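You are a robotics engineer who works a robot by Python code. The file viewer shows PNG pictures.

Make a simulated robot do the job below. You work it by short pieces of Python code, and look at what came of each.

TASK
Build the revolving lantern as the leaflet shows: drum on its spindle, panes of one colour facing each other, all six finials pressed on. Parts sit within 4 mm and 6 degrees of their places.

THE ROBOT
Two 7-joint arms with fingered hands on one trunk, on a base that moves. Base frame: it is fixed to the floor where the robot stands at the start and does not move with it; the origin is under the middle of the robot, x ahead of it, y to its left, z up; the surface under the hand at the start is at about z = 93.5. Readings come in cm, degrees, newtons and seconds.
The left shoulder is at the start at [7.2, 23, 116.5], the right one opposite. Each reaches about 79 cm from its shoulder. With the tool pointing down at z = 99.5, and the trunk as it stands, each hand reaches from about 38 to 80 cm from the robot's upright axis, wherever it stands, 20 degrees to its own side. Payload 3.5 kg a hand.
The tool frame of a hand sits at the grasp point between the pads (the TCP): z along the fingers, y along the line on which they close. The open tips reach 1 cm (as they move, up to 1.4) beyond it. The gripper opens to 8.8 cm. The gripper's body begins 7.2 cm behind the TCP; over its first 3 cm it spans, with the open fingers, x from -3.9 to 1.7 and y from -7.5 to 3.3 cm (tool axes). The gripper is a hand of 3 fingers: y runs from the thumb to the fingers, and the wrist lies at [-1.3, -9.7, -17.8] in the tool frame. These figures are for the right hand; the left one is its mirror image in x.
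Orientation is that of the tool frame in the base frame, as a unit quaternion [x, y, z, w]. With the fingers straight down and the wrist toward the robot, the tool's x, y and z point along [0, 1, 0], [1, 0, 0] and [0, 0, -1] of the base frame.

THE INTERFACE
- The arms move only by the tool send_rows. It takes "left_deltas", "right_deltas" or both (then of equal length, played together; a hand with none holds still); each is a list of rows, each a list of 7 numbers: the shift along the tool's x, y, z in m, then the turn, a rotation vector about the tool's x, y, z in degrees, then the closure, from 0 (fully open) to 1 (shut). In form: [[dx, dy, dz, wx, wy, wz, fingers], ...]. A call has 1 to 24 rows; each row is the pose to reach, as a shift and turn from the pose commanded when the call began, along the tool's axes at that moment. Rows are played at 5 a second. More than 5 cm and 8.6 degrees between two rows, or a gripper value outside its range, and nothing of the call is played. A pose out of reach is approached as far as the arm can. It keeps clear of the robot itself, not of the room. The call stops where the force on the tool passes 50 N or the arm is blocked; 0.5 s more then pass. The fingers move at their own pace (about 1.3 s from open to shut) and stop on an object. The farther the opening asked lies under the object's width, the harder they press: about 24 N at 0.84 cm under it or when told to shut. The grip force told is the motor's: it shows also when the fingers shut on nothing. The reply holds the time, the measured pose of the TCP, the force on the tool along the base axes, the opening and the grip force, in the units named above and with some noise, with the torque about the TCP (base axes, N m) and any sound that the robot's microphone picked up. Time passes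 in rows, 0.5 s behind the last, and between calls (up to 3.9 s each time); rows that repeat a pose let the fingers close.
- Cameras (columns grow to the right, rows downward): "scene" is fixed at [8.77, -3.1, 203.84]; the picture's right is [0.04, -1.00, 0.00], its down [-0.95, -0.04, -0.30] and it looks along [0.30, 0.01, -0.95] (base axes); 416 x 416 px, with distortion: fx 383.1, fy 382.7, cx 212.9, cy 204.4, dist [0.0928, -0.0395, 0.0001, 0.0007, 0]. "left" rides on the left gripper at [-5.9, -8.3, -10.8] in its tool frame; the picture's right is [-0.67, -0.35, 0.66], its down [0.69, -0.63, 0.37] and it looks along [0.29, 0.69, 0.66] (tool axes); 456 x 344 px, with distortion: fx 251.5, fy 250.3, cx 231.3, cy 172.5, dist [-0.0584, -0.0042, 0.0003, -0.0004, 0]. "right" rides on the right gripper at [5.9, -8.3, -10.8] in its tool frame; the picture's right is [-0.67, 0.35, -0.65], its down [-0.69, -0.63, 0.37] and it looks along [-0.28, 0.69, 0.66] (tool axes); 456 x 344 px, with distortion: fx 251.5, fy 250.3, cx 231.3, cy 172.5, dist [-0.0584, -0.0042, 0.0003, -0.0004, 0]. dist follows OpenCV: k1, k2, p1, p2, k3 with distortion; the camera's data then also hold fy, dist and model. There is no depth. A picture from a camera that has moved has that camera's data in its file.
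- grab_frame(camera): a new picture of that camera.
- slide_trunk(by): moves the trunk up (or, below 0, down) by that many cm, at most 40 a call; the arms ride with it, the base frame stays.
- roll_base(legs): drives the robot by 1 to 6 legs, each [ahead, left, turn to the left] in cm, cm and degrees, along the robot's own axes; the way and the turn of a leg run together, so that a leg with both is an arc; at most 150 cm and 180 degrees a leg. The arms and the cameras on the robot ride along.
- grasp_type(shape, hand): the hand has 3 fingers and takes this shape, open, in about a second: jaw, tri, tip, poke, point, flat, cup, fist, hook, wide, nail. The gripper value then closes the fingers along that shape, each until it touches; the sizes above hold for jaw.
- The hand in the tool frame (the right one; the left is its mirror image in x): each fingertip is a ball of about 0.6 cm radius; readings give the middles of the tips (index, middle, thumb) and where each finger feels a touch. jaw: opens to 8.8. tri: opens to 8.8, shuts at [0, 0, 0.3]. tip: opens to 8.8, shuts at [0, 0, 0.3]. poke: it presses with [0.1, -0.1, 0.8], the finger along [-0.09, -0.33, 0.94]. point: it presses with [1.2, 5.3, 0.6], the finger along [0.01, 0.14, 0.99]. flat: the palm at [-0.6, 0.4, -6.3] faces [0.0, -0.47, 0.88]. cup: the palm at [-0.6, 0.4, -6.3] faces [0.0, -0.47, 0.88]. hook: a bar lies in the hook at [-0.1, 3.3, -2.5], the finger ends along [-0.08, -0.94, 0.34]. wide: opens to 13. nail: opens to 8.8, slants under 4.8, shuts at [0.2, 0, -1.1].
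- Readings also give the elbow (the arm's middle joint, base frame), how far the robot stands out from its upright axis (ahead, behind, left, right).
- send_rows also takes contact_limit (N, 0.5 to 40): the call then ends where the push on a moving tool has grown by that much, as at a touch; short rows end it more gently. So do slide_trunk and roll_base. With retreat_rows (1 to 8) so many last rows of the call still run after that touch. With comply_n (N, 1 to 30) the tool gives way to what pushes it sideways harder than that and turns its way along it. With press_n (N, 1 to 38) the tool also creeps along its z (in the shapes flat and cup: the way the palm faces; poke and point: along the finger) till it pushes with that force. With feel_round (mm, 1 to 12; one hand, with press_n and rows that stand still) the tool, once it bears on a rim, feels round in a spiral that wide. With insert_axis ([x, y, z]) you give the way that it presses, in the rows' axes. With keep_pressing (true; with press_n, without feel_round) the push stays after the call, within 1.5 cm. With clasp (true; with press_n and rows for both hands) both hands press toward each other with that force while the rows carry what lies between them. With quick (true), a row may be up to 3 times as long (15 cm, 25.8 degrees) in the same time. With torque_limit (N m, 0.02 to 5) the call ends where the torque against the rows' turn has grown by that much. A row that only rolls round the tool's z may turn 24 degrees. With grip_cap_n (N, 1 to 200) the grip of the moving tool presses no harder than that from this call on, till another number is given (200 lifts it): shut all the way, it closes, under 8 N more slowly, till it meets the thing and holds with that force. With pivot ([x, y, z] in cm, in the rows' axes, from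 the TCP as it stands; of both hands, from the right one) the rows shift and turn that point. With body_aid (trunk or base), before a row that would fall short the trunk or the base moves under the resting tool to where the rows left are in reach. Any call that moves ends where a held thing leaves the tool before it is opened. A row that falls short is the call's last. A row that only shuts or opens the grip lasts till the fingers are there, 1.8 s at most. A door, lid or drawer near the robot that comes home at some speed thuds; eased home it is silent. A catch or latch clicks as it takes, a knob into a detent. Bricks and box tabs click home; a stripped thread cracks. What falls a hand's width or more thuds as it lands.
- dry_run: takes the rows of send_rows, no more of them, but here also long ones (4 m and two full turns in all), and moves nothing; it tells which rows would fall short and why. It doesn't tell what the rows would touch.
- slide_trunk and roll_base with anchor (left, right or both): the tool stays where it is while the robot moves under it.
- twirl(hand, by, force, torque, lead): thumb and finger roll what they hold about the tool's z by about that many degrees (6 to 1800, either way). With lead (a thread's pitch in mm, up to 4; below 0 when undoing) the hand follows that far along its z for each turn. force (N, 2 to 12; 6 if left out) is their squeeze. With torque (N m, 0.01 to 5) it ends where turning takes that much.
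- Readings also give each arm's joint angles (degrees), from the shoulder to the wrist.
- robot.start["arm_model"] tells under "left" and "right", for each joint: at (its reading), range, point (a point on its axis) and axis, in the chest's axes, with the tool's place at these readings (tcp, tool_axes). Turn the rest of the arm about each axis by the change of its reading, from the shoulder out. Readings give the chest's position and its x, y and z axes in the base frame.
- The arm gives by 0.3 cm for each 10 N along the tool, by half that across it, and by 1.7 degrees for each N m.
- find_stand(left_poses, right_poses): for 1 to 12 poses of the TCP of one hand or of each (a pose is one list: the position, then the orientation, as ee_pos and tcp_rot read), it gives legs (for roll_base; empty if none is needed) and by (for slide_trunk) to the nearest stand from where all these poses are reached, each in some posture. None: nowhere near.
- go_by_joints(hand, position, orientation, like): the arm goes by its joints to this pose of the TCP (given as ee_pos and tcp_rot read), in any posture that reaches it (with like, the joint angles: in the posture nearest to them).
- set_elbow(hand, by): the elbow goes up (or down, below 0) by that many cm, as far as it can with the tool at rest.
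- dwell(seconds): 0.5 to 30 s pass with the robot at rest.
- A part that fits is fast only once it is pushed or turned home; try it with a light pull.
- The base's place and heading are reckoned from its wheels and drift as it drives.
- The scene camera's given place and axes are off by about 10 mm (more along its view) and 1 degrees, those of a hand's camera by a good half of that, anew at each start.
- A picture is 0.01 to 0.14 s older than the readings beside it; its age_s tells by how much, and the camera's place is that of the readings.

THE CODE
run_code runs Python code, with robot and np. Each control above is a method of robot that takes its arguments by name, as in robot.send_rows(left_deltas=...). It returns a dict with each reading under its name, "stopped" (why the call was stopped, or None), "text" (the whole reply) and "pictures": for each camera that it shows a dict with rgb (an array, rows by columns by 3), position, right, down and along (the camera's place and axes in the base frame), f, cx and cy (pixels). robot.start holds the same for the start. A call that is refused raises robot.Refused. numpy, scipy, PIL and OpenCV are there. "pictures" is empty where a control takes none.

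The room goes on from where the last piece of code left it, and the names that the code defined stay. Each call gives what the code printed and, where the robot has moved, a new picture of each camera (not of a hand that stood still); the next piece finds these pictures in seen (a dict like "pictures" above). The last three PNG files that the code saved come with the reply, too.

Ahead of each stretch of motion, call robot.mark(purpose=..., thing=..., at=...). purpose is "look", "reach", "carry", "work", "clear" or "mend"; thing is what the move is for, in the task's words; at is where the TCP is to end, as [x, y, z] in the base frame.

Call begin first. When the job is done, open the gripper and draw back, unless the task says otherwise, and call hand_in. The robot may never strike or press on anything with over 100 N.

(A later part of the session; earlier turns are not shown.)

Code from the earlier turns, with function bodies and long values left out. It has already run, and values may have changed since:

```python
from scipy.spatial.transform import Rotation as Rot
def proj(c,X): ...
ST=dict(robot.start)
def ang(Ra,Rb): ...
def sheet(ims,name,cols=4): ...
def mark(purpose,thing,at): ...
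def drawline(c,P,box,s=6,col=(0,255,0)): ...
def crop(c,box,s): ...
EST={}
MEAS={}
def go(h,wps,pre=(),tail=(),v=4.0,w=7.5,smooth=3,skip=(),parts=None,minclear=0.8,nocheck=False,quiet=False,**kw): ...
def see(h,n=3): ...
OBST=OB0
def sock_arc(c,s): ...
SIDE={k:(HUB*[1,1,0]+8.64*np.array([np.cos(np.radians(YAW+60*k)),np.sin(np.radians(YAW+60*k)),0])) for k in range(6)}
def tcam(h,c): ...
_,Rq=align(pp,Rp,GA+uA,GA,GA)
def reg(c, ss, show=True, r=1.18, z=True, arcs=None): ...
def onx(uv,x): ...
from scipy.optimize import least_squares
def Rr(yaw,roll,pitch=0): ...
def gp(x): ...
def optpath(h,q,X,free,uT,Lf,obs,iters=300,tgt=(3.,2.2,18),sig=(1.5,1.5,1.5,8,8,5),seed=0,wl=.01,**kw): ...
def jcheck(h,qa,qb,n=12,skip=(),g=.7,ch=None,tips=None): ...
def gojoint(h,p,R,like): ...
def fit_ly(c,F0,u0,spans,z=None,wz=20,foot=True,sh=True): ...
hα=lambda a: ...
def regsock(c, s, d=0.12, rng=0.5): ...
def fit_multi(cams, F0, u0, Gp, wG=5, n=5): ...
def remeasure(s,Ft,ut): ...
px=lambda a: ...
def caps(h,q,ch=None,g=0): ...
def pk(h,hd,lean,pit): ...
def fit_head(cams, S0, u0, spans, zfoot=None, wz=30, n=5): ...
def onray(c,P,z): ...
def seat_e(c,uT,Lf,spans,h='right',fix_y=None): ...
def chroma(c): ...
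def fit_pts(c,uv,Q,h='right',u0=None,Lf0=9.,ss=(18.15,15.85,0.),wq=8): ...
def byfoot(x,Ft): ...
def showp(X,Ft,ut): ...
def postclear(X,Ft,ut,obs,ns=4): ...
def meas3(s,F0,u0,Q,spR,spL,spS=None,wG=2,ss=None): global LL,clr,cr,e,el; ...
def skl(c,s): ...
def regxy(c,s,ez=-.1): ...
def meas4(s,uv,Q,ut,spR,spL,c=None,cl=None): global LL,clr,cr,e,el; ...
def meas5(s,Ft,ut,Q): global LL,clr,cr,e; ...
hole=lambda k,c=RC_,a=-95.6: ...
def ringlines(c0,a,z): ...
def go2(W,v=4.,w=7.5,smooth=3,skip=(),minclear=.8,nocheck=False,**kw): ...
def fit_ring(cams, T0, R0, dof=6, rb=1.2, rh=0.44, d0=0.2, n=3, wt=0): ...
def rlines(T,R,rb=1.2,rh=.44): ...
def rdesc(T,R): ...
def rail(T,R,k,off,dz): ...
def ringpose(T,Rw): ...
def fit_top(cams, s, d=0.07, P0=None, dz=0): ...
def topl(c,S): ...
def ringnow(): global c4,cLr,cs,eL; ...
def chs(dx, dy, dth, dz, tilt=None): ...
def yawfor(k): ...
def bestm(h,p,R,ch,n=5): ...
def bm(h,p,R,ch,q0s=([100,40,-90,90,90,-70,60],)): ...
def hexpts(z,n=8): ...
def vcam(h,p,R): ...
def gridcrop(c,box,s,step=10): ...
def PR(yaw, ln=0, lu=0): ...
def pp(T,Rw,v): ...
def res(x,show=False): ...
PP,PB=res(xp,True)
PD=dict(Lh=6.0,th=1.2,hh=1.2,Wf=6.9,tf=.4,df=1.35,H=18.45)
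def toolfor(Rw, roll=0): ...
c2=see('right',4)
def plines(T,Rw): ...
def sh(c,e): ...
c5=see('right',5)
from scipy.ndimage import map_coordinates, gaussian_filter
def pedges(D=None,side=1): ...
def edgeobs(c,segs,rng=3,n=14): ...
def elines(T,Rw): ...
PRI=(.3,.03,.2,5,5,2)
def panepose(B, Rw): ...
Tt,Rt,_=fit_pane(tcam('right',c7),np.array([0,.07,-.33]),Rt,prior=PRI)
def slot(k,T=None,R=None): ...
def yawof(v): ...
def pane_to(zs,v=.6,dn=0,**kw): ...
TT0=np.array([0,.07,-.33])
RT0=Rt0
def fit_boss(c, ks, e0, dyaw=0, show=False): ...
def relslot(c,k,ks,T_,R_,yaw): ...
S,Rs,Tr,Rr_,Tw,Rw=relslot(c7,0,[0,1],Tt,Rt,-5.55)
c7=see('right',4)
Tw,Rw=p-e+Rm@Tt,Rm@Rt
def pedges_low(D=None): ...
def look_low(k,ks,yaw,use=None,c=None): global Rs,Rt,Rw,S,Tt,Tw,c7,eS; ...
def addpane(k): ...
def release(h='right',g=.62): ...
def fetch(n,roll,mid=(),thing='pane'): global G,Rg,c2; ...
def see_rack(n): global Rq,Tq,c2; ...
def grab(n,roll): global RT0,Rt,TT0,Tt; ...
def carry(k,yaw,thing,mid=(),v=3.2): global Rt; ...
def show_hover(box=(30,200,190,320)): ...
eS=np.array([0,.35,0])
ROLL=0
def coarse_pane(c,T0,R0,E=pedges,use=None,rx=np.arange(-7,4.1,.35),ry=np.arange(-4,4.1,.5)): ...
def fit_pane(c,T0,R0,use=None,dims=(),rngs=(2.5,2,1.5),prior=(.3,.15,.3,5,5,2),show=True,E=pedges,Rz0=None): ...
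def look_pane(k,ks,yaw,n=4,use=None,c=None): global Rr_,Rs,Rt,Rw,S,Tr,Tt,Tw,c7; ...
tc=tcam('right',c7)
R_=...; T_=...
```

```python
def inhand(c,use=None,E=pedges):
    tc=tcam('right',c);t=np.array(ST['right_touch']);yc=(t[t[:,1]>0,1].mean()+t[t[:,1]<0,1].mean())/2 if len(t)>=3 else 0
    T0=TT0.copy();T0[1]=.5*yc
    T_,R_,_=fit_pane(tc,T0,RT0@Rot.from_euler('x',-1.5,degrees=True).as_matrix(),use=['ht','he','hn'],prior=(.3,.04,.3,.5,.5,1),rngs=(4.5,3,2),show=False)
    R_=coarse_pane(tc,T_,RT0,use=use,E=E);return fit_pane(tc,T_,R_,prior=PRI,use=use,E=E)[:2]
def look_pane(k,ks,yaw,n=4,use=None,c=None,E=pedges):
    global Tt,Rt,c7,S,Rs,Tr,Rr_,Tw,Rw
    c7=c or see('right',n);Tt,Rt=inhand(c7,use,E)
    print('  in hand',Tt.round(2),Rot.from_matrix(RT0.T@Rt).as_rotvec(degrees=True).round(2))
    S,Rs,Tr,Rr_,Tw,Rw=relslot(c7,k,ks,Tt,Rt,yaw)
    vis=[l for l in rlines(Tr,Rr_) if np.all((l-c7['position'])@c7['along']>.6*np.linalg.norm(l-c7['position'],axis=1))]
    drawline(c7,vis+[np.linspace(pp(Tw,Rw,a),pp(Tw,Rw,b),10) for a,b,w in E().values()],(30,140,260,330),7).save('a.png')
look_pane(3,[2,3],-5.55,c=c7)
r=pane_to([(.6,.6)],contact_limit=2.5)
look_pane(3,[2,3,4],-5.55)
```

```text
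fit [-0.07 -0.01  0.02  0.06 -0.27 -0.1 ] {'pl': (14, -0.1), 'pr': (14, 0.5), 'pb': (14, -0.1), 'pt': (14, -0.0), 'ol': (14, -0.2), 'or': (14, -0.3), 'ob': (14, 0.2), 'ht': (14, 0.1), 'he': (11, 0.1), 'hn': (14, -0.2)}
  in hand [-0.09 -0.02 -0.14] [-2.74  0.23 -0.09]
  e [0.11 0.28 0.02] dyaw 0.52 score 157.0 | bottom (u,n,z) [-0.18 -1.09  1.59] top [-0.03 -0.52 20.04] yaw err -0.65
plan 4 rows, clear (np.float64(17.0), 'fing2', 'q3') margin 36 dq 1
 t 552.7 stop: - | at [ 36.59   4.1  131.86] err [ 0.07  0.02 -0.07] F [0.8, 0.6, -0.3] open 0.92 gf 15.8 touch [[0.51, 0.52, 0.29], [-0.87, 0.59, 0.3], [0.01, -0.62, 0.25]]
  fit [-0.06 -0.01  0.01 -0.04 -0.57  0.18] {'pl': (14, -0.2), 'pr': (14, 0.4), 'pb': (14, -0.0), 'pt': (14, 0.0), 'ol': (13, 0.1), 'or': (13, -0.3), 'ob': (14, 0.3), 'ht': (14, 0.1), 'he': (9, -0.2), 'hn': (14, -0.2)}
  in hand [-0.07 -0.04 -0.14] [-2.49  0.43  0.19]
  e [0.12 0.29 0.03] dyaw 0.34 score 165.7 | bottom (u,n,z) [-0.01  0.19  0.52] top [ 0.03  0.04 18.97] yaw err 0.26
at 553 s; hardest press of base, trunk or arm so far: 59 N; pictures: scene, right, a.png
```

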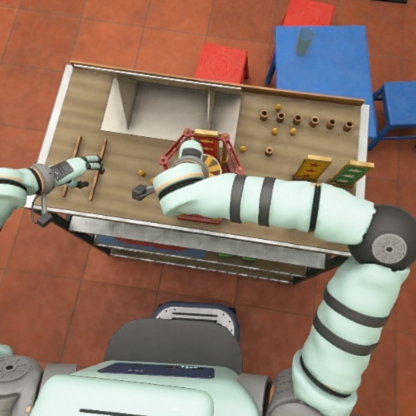

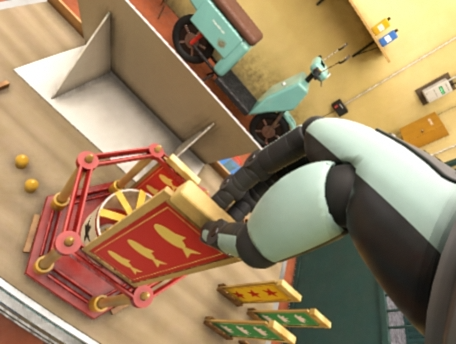

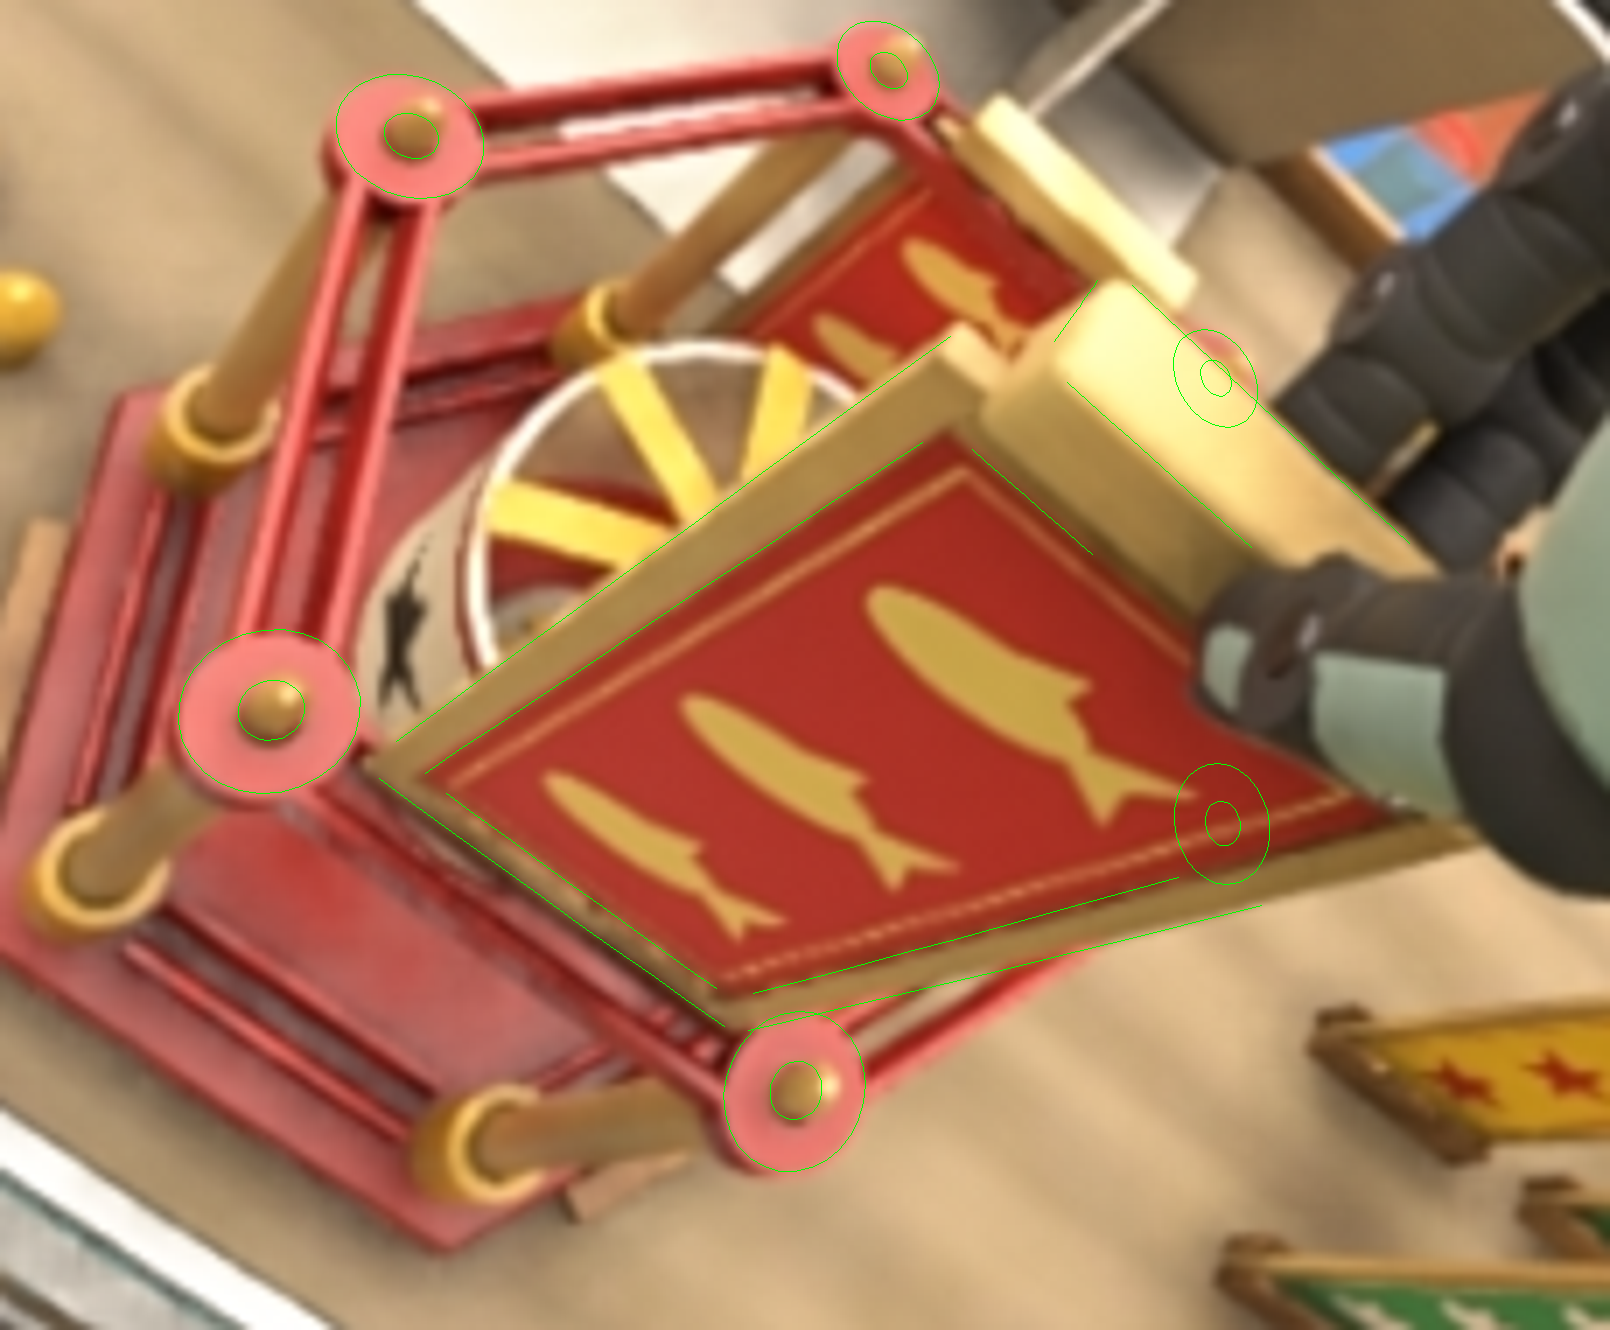

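```python
r=pane_to([(.3,.12),(-1.2,.4),(-13.4,1.5)],contact_limit=2.5)
def look_low(k,ks,yaw,ss=None,use=None,c=None):
    look_pane(k,ks,yaw,E=pedges_low,use=use,c=c);ss=ss or [k,(k+1)%6]
    co,e=reg(c7,ss,arcs=[sock_arc(c7,j) for j in ss]);print('  bottom vs rail',(Rs.T@(pp(Tw-e,Rw,(0,0,-PD['H']))-SIDE[k]-[0,0,96])).round(2))
look_low(3,[3,4],-5.55)
```

```text
plan 16 rows, clear (np.float64(3.7), 'fing2', 'ring') margin 31 dq 2
 t 559.3 stop: - | at [ 36.42   3.98 118.01] err [-0.13 -0.09  0.06] F [0.5, 1.3, 0.1] open 0.85 gf 15.4 touch [[0.63, 0.56, 0.36], [-0.86, 0.59, 0.37], [0.06, -0.65, 0.2]]
  fit [ 0.02 -0.02  0.01 -0.05 -0.04  1.1 ] {'pl': (14, -0.1), 'pr': (14, 0.4), 'pb': (14, 0.0), 'pt': (14, 0.0), 'ol': (14, -0.4), 'or': (13, -0.5), 'ob': (14, 0.1), 'ht': (14, 0.0), 'he': (14, 0.3), 'hn': (14, -0.4), 'pl2': (14, -0.1)}
  in hand [-0.04 -0.04 -0.14] [-3.2   0.49  1.11]
  e [-0.06  0.31  0.06] dyaw 0.25 score 209.0 | bottom (u,n,z) [ -0.06  -0.24 -13.35] top [-0.06  0.06  5.1 ] yaw err -1.11
  reg [-0.16  0.17 -0.07] 26.1
  bottom vs rail [ 0.03 -0.23  3.77]
at 559 s; hardest press of base, trunk or arm so far: 59 N; pictures: scene, right, a.png
```

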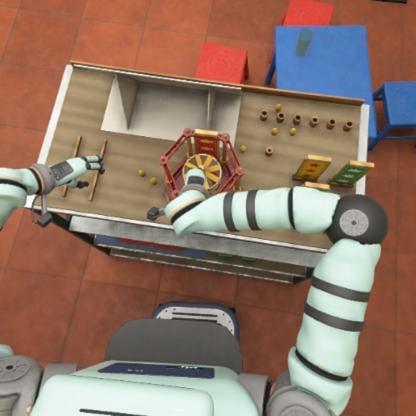

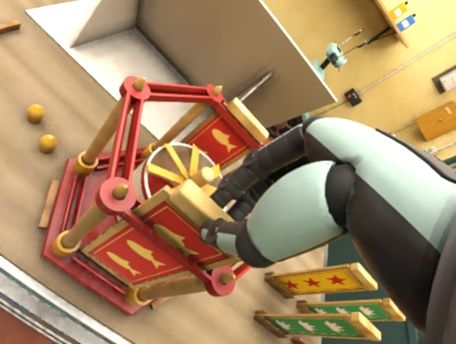

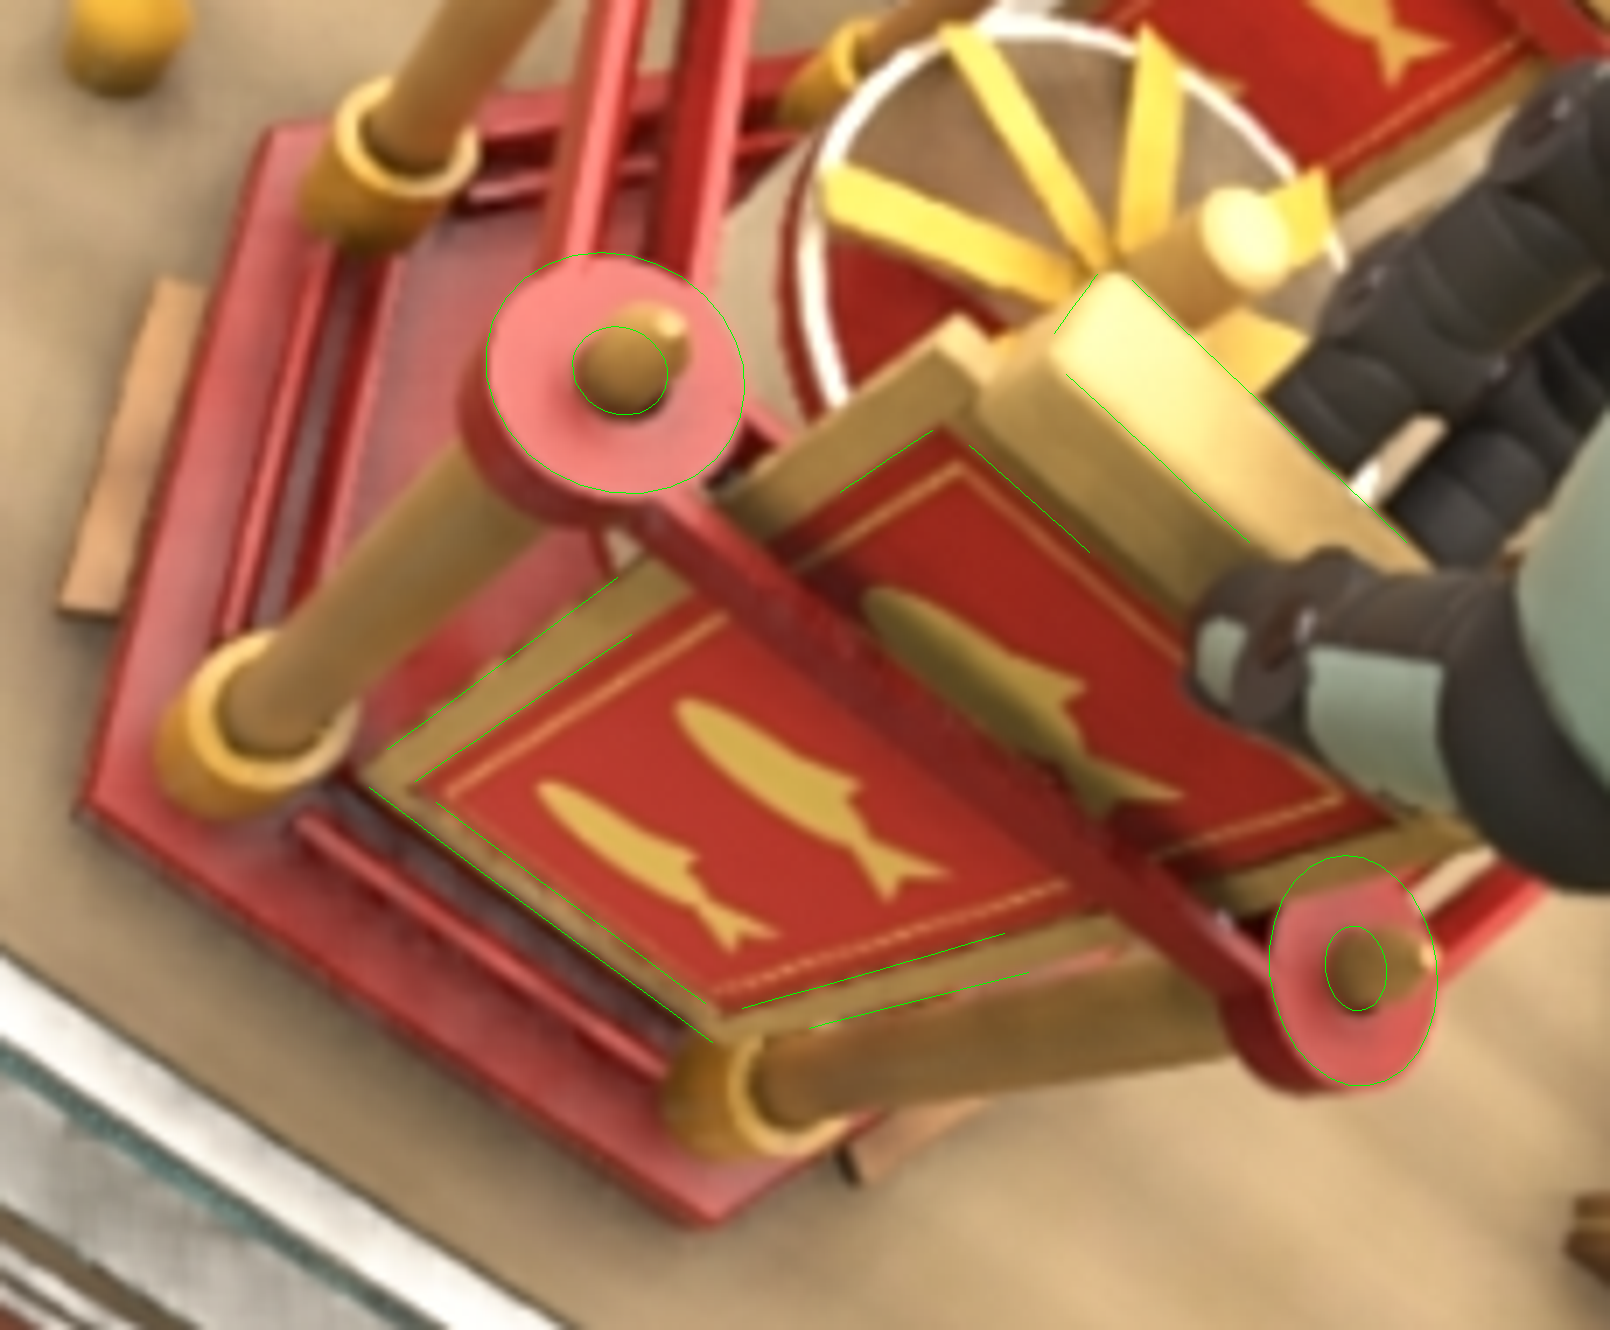

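```python
r=pane_to([(-13.8,.2),(-16.4,.5),(-17.4,.25)],contact_limit=2.5,skip=('stand','ring'))
look_low(3,[3,4],-5.55)
cl=see('left',4);crop(cl,(190,0,456,210),6).save('b.png')
```

```text
plan 14 rows, clear (np.float64(3.6), 'fing2', 'q3') margin 30 dq 1
 t 562.9 stop: stopped in row 14 (right hand): the force on the tool changed by as much as | at [ 36.59   4.04 114.31] err [ 0.22 -0.01  0.35] F [-0.1, -0.2, 0.0] open 0.85 gf 15.9 touch [[0.61, 0.61, 0.28], [-0.89, 0.46, 0.26], [0.17, -0.63, 0.27]]
  fit [-0.03  0.01 -0.    0.07  0.04  1.48] {'pl': (14, 0.1), 'pr': (14, 0.3), 'pb': (11, 0.1), 'pt': (14, 0.9), 'ol': (13, -0.8), 'or': (14, -0.5), 'ob': (10, -0.6), 'ht': (14, -0.6), 'he': (14, 0.6), 'hn': (14, -0.1), 'pl2': (7, -0.2)}
  in hand [-0.06 -0.01 -0.14] [0.78 1.53 1.48]
  e [0.13 0.22 0.06] dyaw 0.22 score 201.9 | bottom (u,n,z) [ -0.27   1.35 -17.  ] top [0.05 0.05 1.4 ] yaw err -0.52
  reg [-0.01  0.15  0.12] 27.1
  bottom vs rail [-0.24  1.42 -0.07]
at 563 s; hardest press of base, trunk or arm so far: 59 N; pictures: scene, right, a.png, b.png
```

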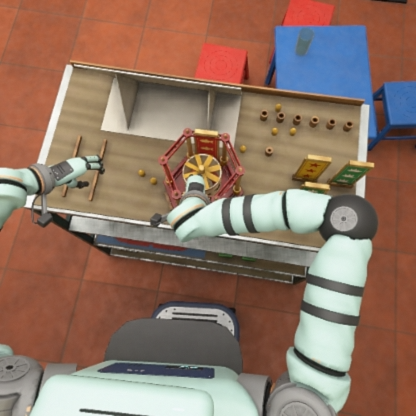

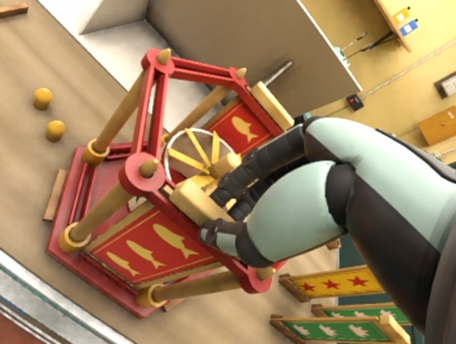

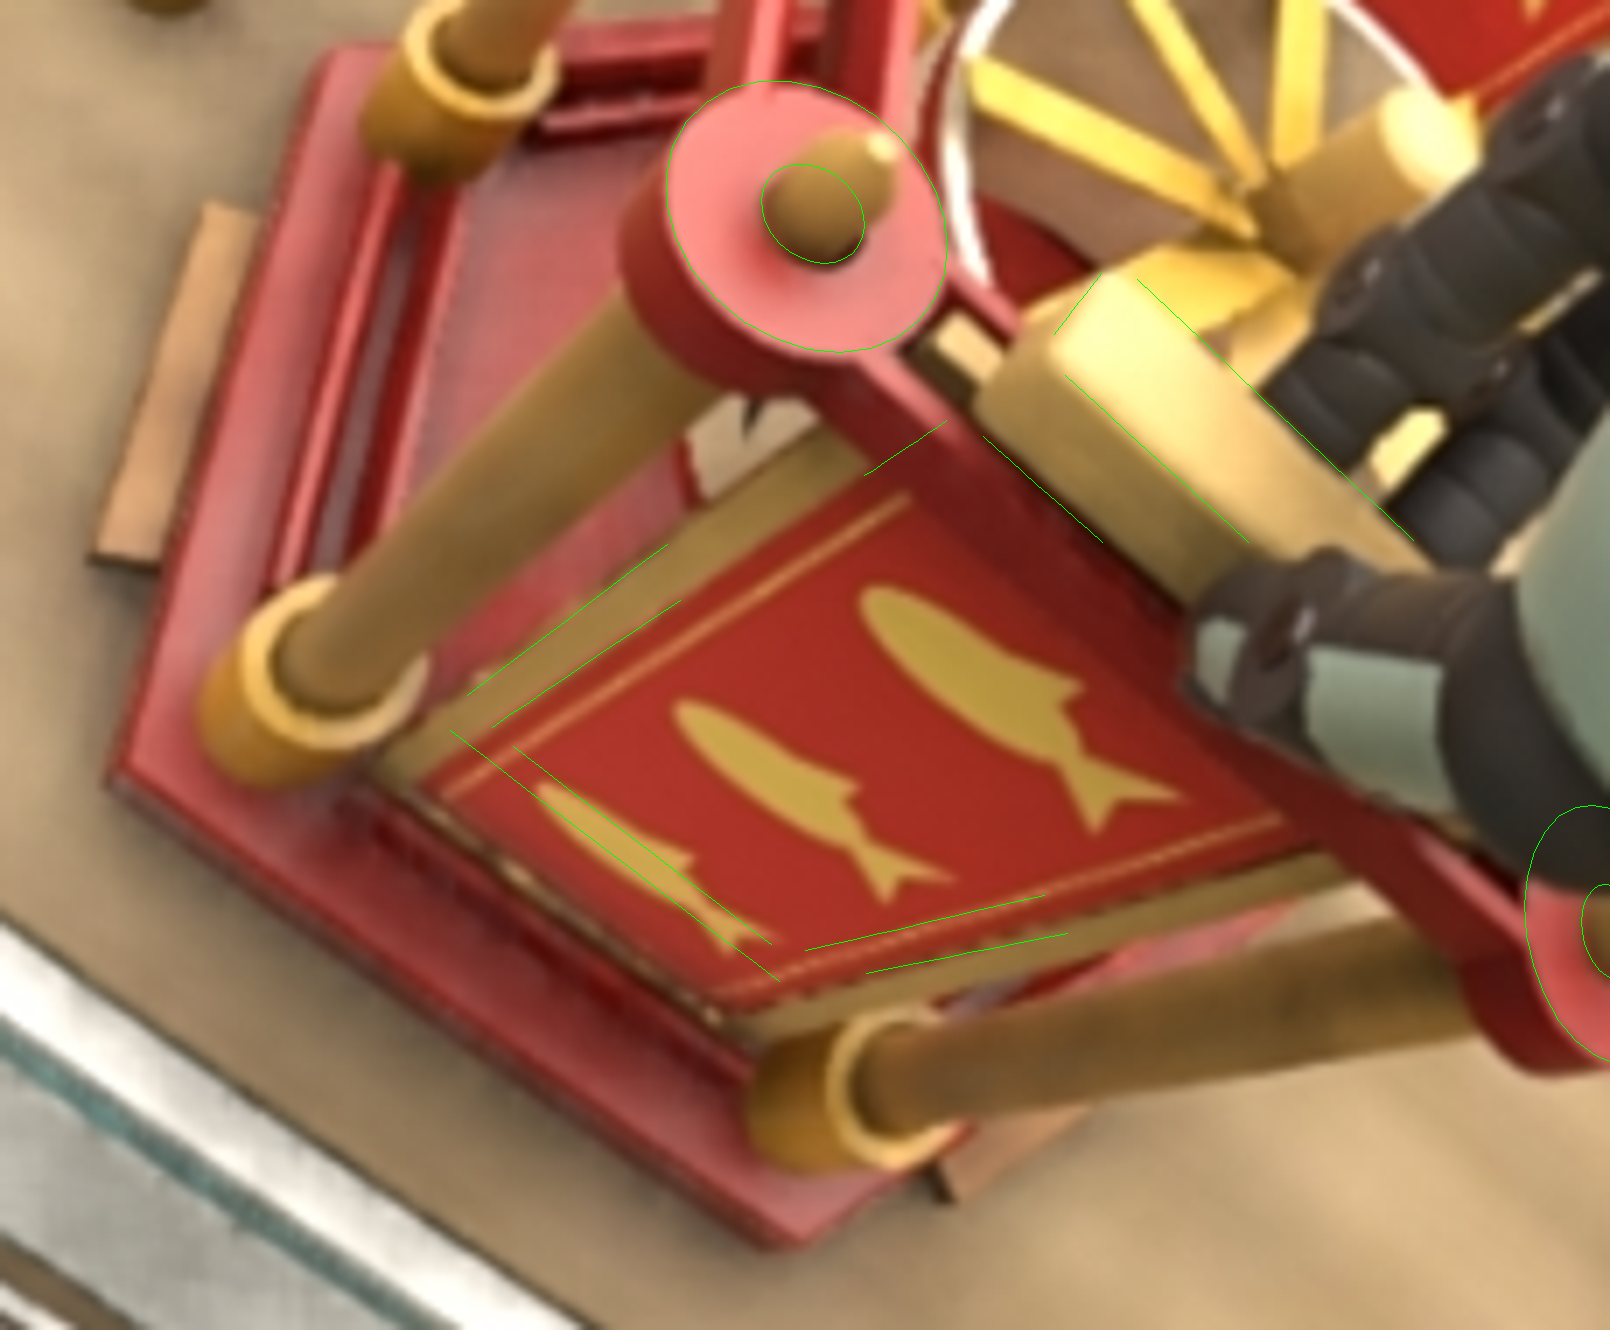

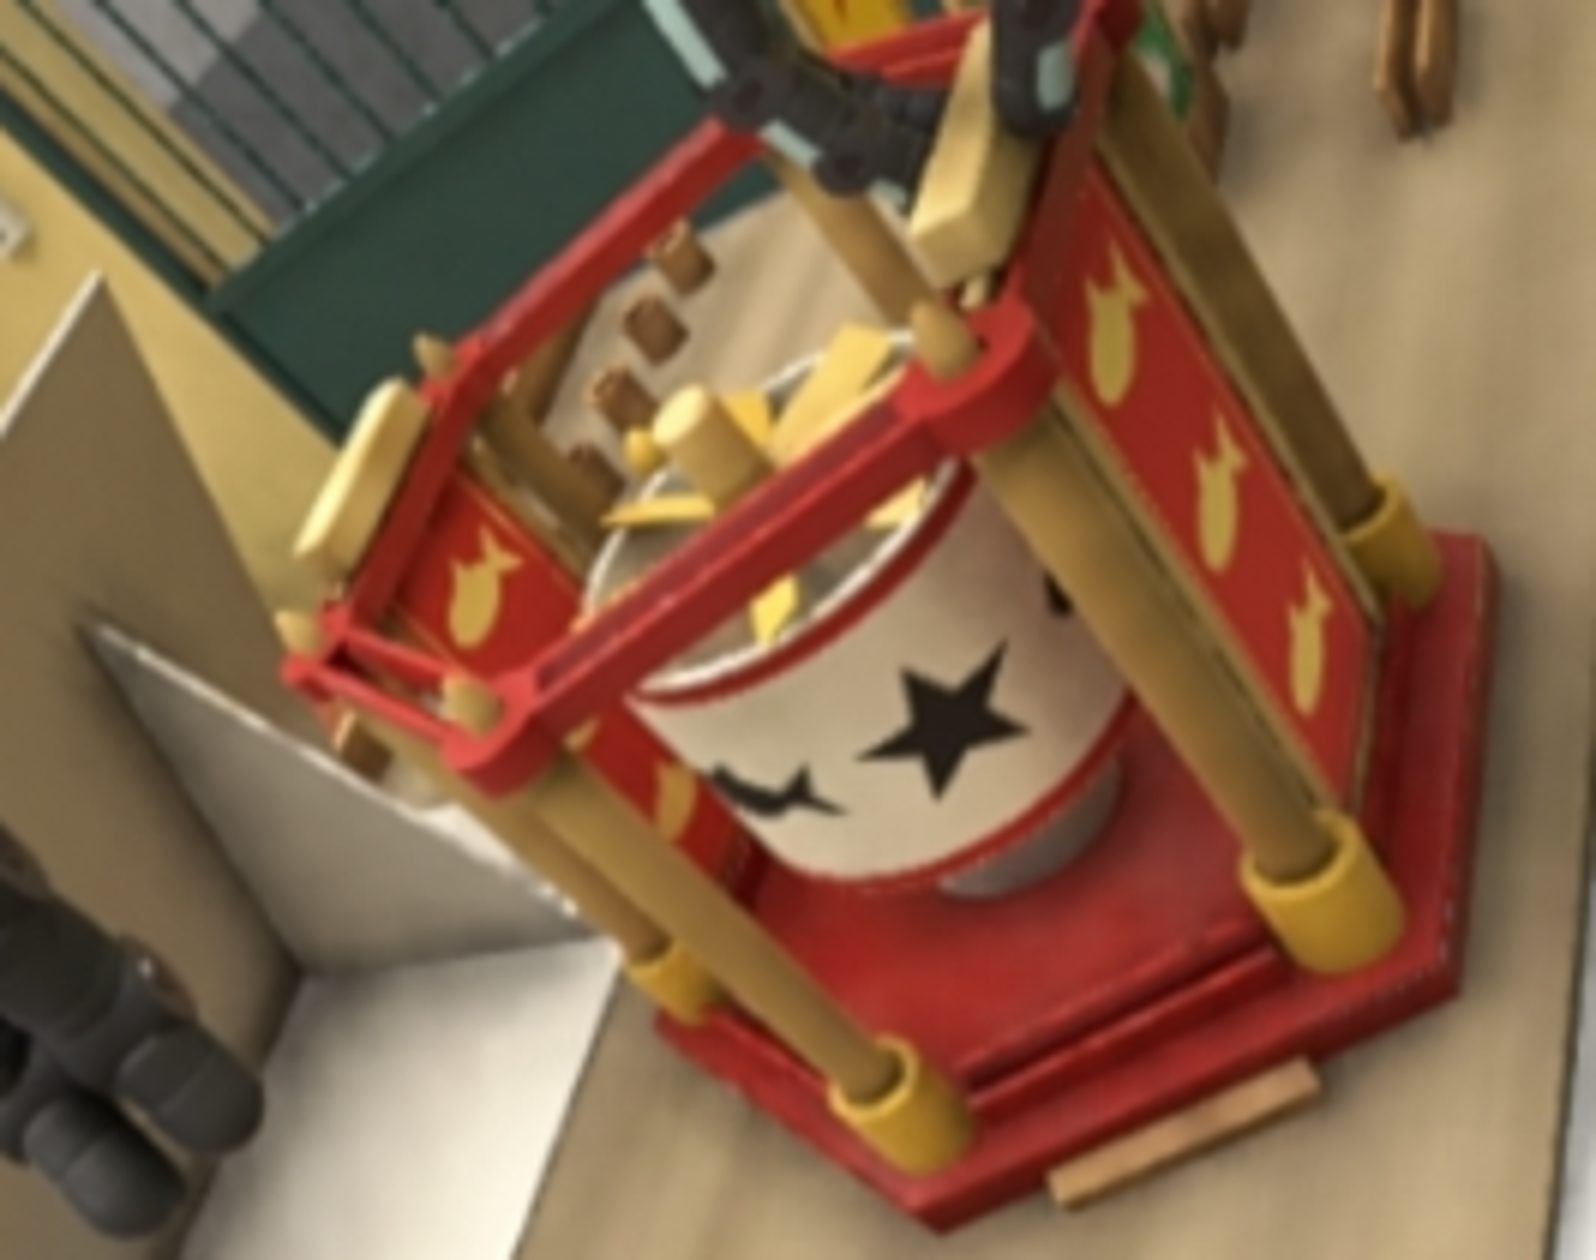

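```python
def carry(k,yaw,thing,mid=(),v=3.2):
    global Rt
    p,R=EST['right'];mark('carry',thing,SIDE[k]+[0,0,114.1]);Rv=toolfor(PR(-5.55,-2.),ROLL);Rt=RT0@Rot.from_euler('x',-2,degrees=True).as_matrix()
    pe,Re=panepose(SIDE[k]+[0,0,114.9],PR(yaw));pe+=eS
    p1=p+3*PR(-5.55,-2.5)[:,2]
    W=[(p1,R,1.,.9),(np.r_[p1[:2],131.5],Rv,1.,3.),(np.r_[.93*p1[:2]+.07*pe[:2],134.8],Rv,1.)]+list(mid)+[(np.r_[.12*p1[:2]+.88*pe[:2],135.],Re,1.),(pe,Re,1.,1.2)]
    r=go('right',W,v=v,w=6);print(r['right_joint angles']);return r
eR=np.array([-.2,.2,0]);eS=np.array([.05,.3,0])
mark('clear','red pane',EST['right'][0]+[0,0,3]);release();addpane(3)
fetch('Y1',0,thing='yellow pane')
```

```text
t 564.5 stop: - | at [ 36.59   4.03 114.29] err [ 0.   -0.01 -0.07] F [-0.1, 0.1, 0.3] open 3.33 gf 0.1 touch None
plan 18 rows, clear (np.float64(2.2), 'fing2', 'q5') margin 28 dq 7
 t 568.9 stop: - | at [ 48.66 -26.81 112.53] err [ 0.08 -0.   -0.05] F [0.3, -0.2, 0.4] open 3.33 gf 0.0 touch None
[82.2, 73.0, -94.3, 94.1, 73.7, -49.8, 76.1]
  fit [-0.15  0.12 -0.03  0.3  -0.11  0.18] {'pl': (13, -0.1), 'pt': (14, 0.1), 'ol': (12, 0.3), 'or': (12, -0.0), 'ht': (14, -0.1), 'he': (14, 0.7), 'hn': (14, -0.2)}
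  e [-0.09  0.04 -0.02] top in tool [-0.15 -0.03 -0.33] rot [ 0.3 -0.1  0.2]
at 569 s; hardest press of base, trunk or arm so far: 59 N; pictures: scene, right, a.png
```

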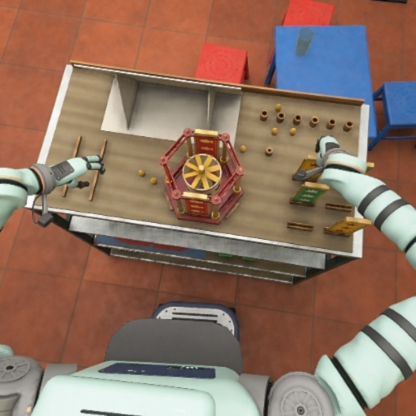

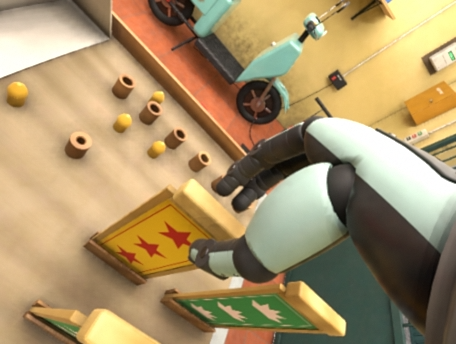

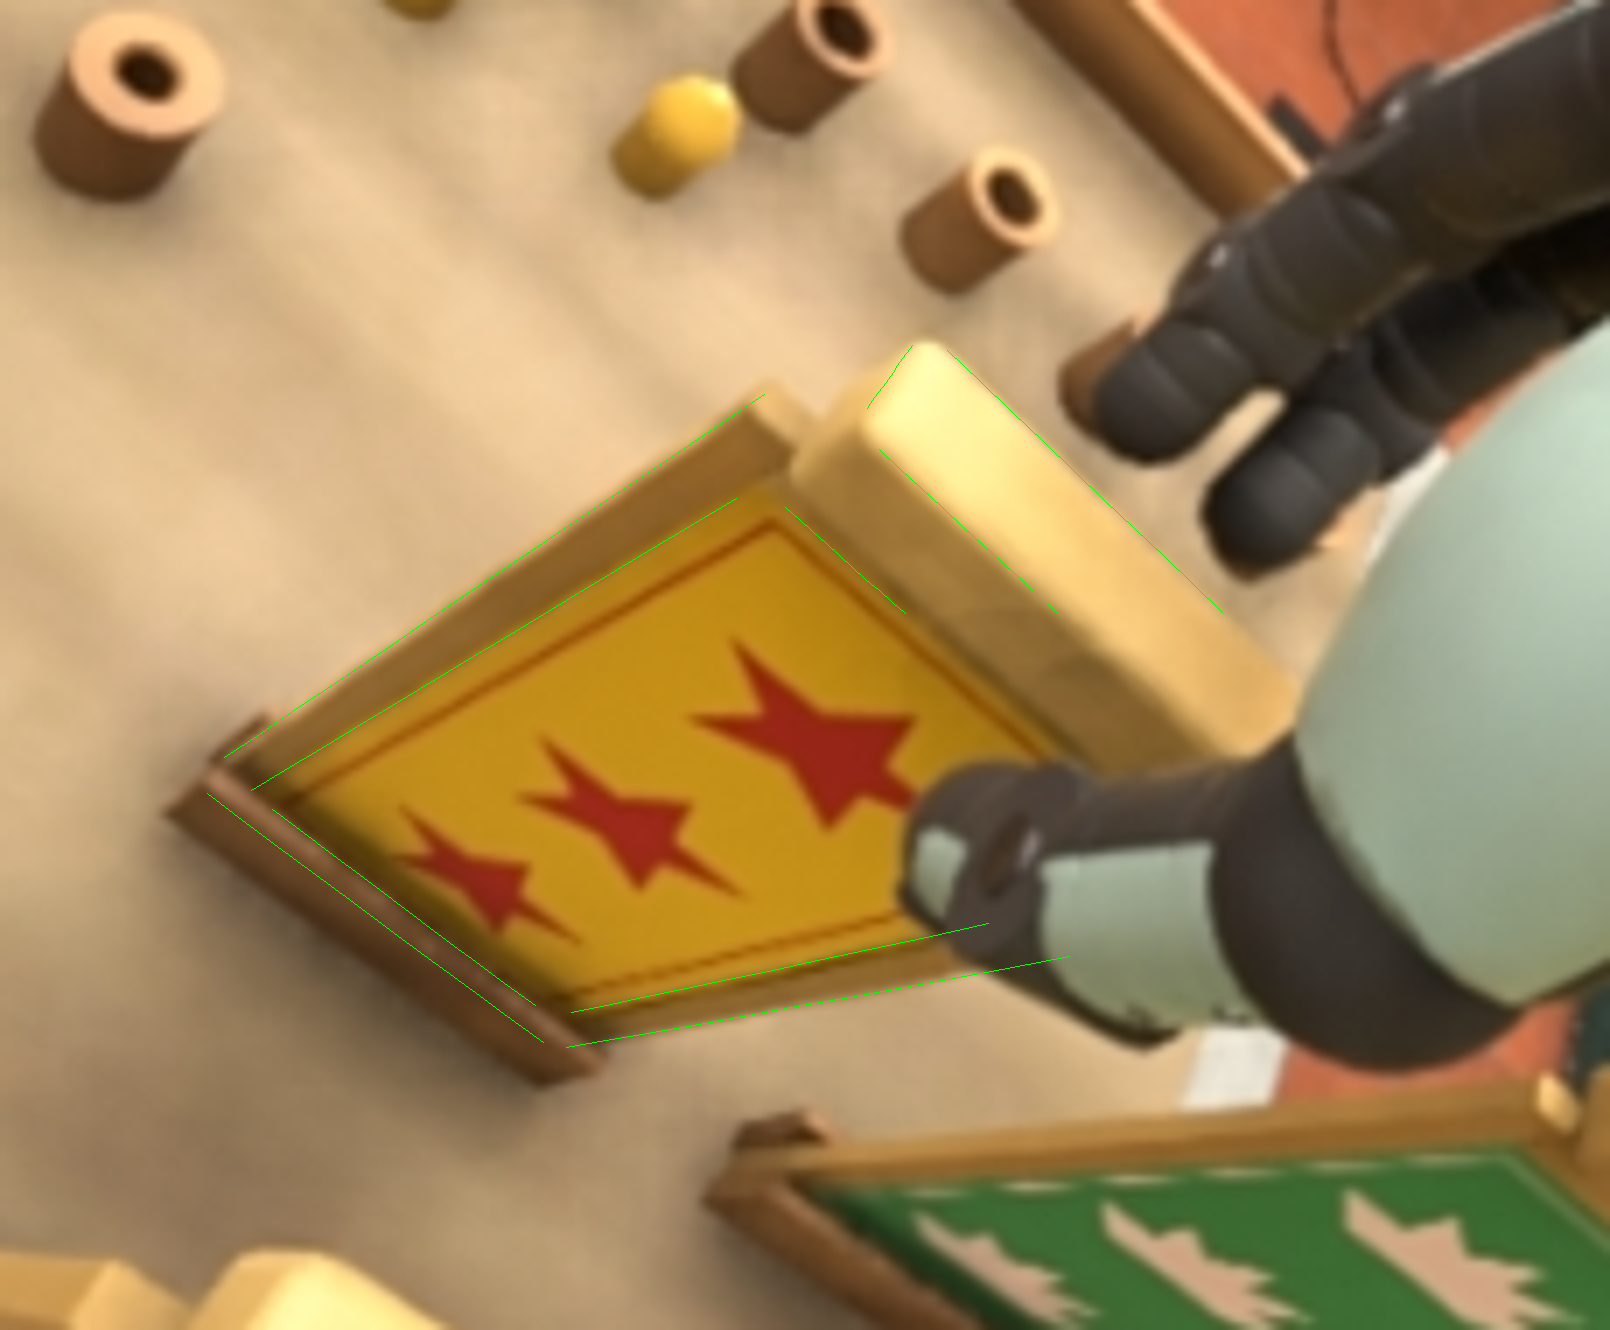

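```python
VF={'Y1':sh(c2,Tq-PP['Y1'][0])}
grab('Y1',0)
r=carry(1,54.45,'yellow pane')
look_pane(1,[1,2],54.45)
```

```text
t 571.4 stop: - | at [ 48.55 -26.83 112.59] err [-0.14  0.14  0.02] F [0.6, 1.5, -0.1] open 1.09 gf 16.5 touch [[0.31, 0.58, 0.34], [-0.85, 0.6, 0.21], [0.03, -0.61, 0.22]]
plan 27 rows, clear (np.float64(3.7), 'thumb', 'G1') margin 35 dq 6
 t 578.6 stop: - | at [ 49.96  10.23 133.19] err [-0.12  0.03  0.16] F [-0.1, 0.3, 0.6] open 1.08 gf 15.8 touch [[0.51, 0.53, 0.24], [-0.95, 0.57, 0.26], [0.09, -0.67, 0.16]]
[103.6, 29.5, -72.9, 55.0, 126.9, -73.4, 13.5]
  fit [ 0.04 -0.    0.04 -0.85 -0.19 -2.61] {'pl': (14, -0.2), 'pr': (14, 0.1), 'pb': (14, 0.1), 'pt': (14, -0.1), 'ol': (14, 0.0), 'or': (14, -0.0), 'ob': (14, -0.1), 'ht': (14, -0.0), 'he': (14, 0.6), 'hn': (14, -0.3)}
  in hand [-0.05 -0.03 -0.35] [-2.25 -0.22 -2.61]
  e [ 0.11  0.41 -0.04] dyaw 0.16 score 161.3 | bottom (u,n,z) [ 0.1  -0.34  2.13] top [ 0.03 -0.24 20.58] yaw err 2.48
at 579 s; hardest press of base, trunk or arm so far: 59 N; pictures: scene, right, a.png
```

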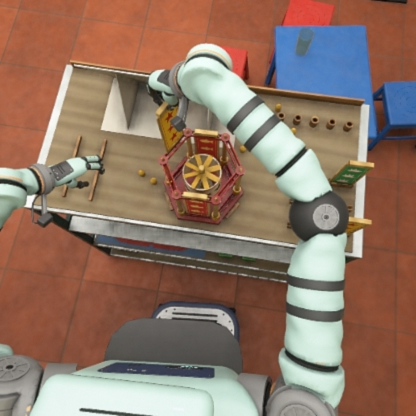

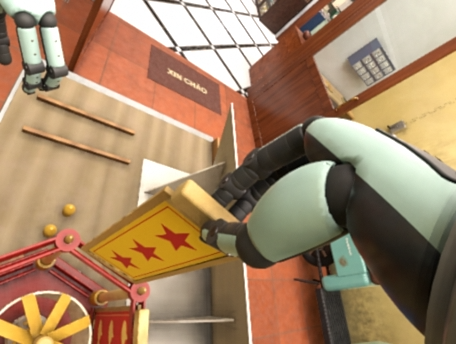

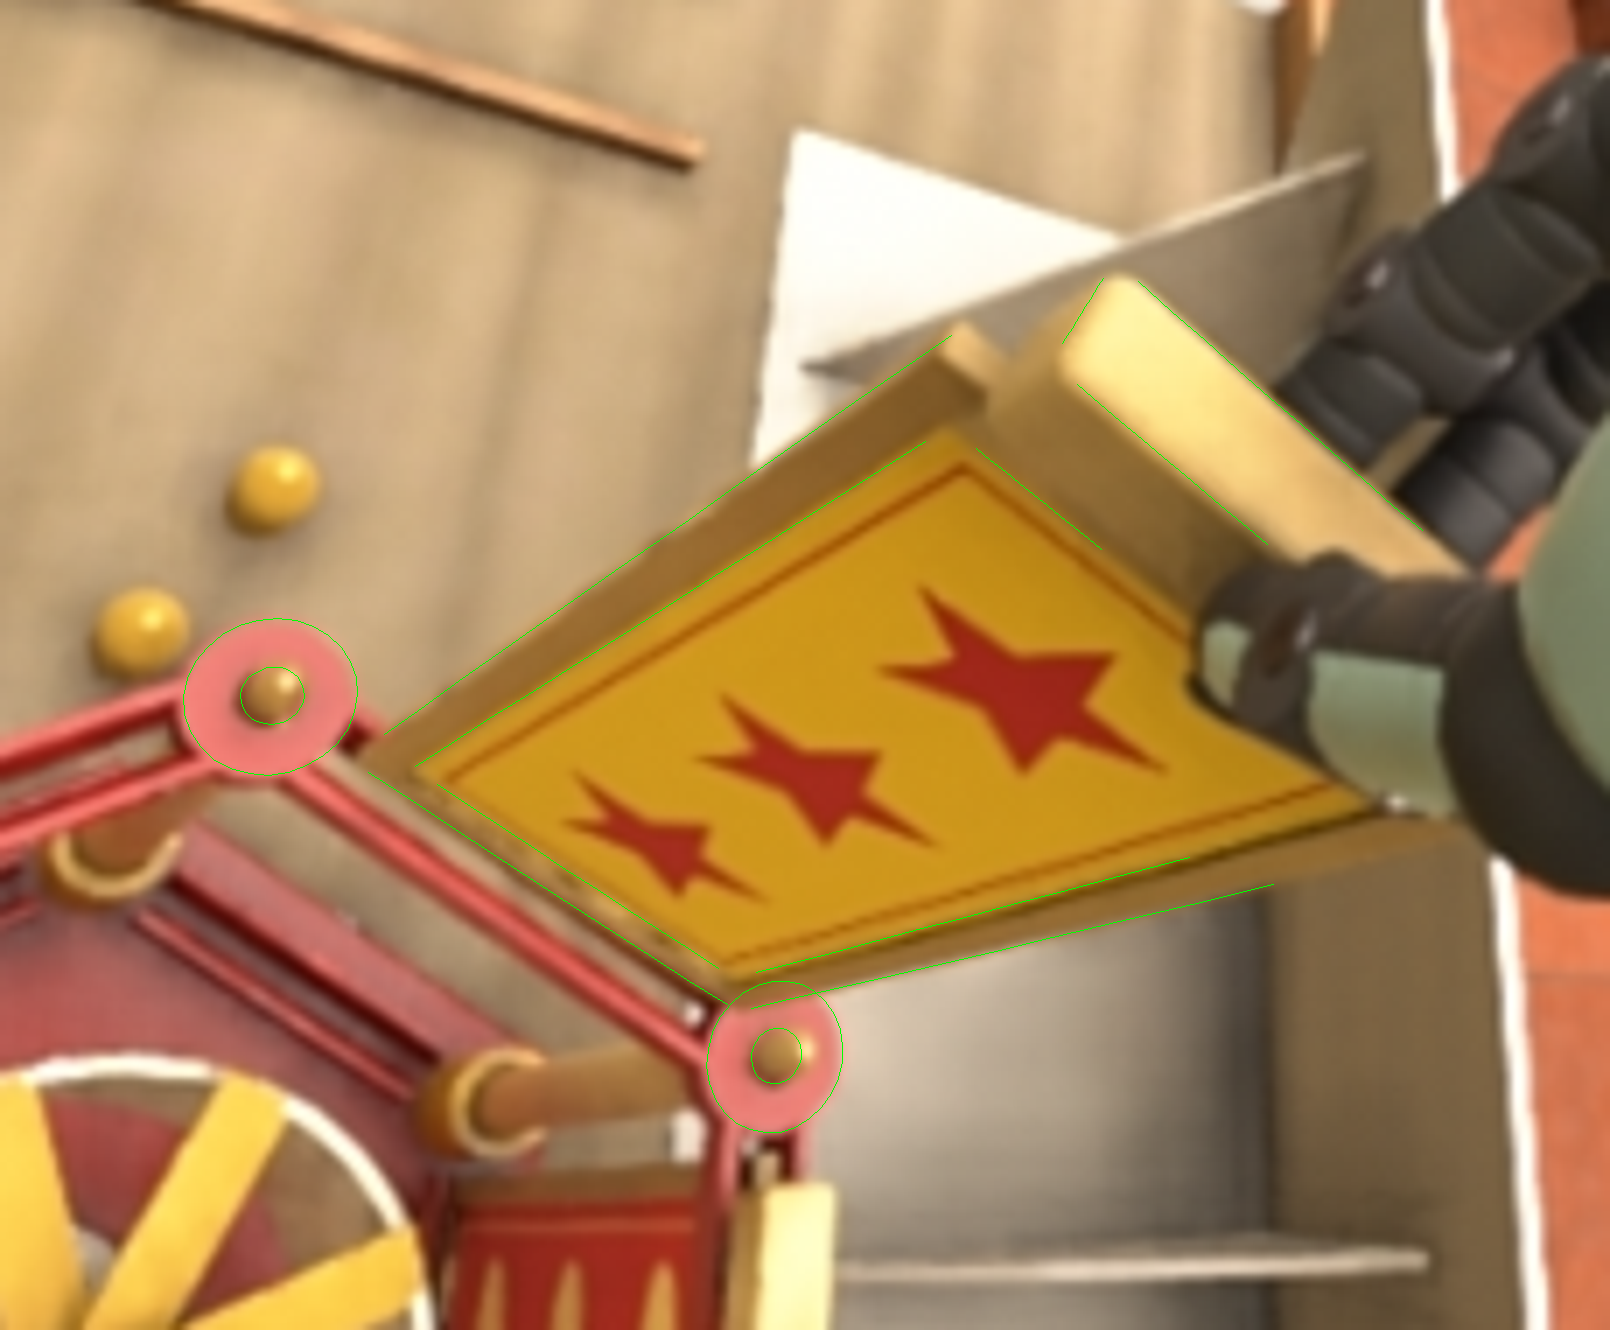

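```python
def boff(): return Rs.T@(pp(Tw,Rw,(0,0,-PD['H']))-S)
r=pane_to([(.6,.6)],contact_limit=2.5)
look_pane(1,[1,2],54.45);b=boff()
if abs(b[0])<.3 and abs(b[1])<.3 and not r['stopped']:
    r=pane_to([(.3,.15),(-1.2,.4),(-13.4,1.5)],contact_limit=2.5)
    look_low(1,[1,2],54.45)
```

```text
plan 5 rows, clear (np.float64(16.2), 'fing2', 'stand') margin 39 dq 1
 t 580.0 stop: - | at [ 50.12  10.53 131.67] err [-0.01  0.12  0.  ] F [-0.3, -0.5, 1.2] open 1.08 gf 15.8 touch [[0.65, 0.61, 0.31], [-1.03, 0.66, 0.21], [0.04, -0.58, 0.16]]
  fit [-0.06 -0.01  0.05 -0.61 -0.61 -2.06] {'pl': (14, -0.1), 'pr': (14, 0.1), 'pb': (14, -0.0), 'pt': (14, -0.1), 'ol': (14, -0.0), 'or': (14, -0.0), 'ob': (13, 0.1), 'ht': (14, 0.1), 'he': (14, 0.5), 'hn': (14, -0.2)}
  in hand [-0.03 -0.   -0.3 ] [-2.36 -0.14 -2.05]
  e [0.11 0.32 0.02] dyaw 0.21 score 165.4 | bottom (u,n,z) [0.08 0.21 0.5 ] top [ 0.15  0.21 18.95] yaw err -0.56
plan 17 rows, clear (np.float64(3.6), 'fing2', 'ring') margin 41 dq 2
 t 586.6 stop: - | at [ 50.12  10.04 117.57] err [-0.01 -0.23 -0.21] F [0.1, 0.0, 0.4] open 1.08 gf 15.8 touch [[0.55, 0.61, 0.28], [-1.01, 0.64, 0.17], [0.14, -0.59, 0.16]]
  fit [-0.04 -0.01  0.04 -0.78 -0.53 -2.26] {'pl': (13, -0.0), 'pr': (14, 0.1), 'pb': (14, 0.3), 'pt': (14, -0.0), 'ol': (14, -0.3), 'or': (14, -0.4), 'ob': (13, -0.2), 'ht': (14, 0.1), 'he': (11, -0.3), 'hn': (14, -0.1), 'pl2': (14, 0.2)}
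  in hand [-0.01 -0.   -0.29] [-2.18 -0.55 -2.26]
  e [ 0.03  0.26 -0.04] dyaw 0.68 score 158.1 | bottom (u,n,z) [ -0.04  -0.09 -13.56] top [-0.14 -0.1   4.89] yaw err -0.29
  reg [-0.06  0.23  0.17] 21.4
  bottom vs rail [-0.07 -0.06  3.23]
at 587 s; hardest press of base, trunk or arm so far: 59 N; pictures: scene, right, a.png
```

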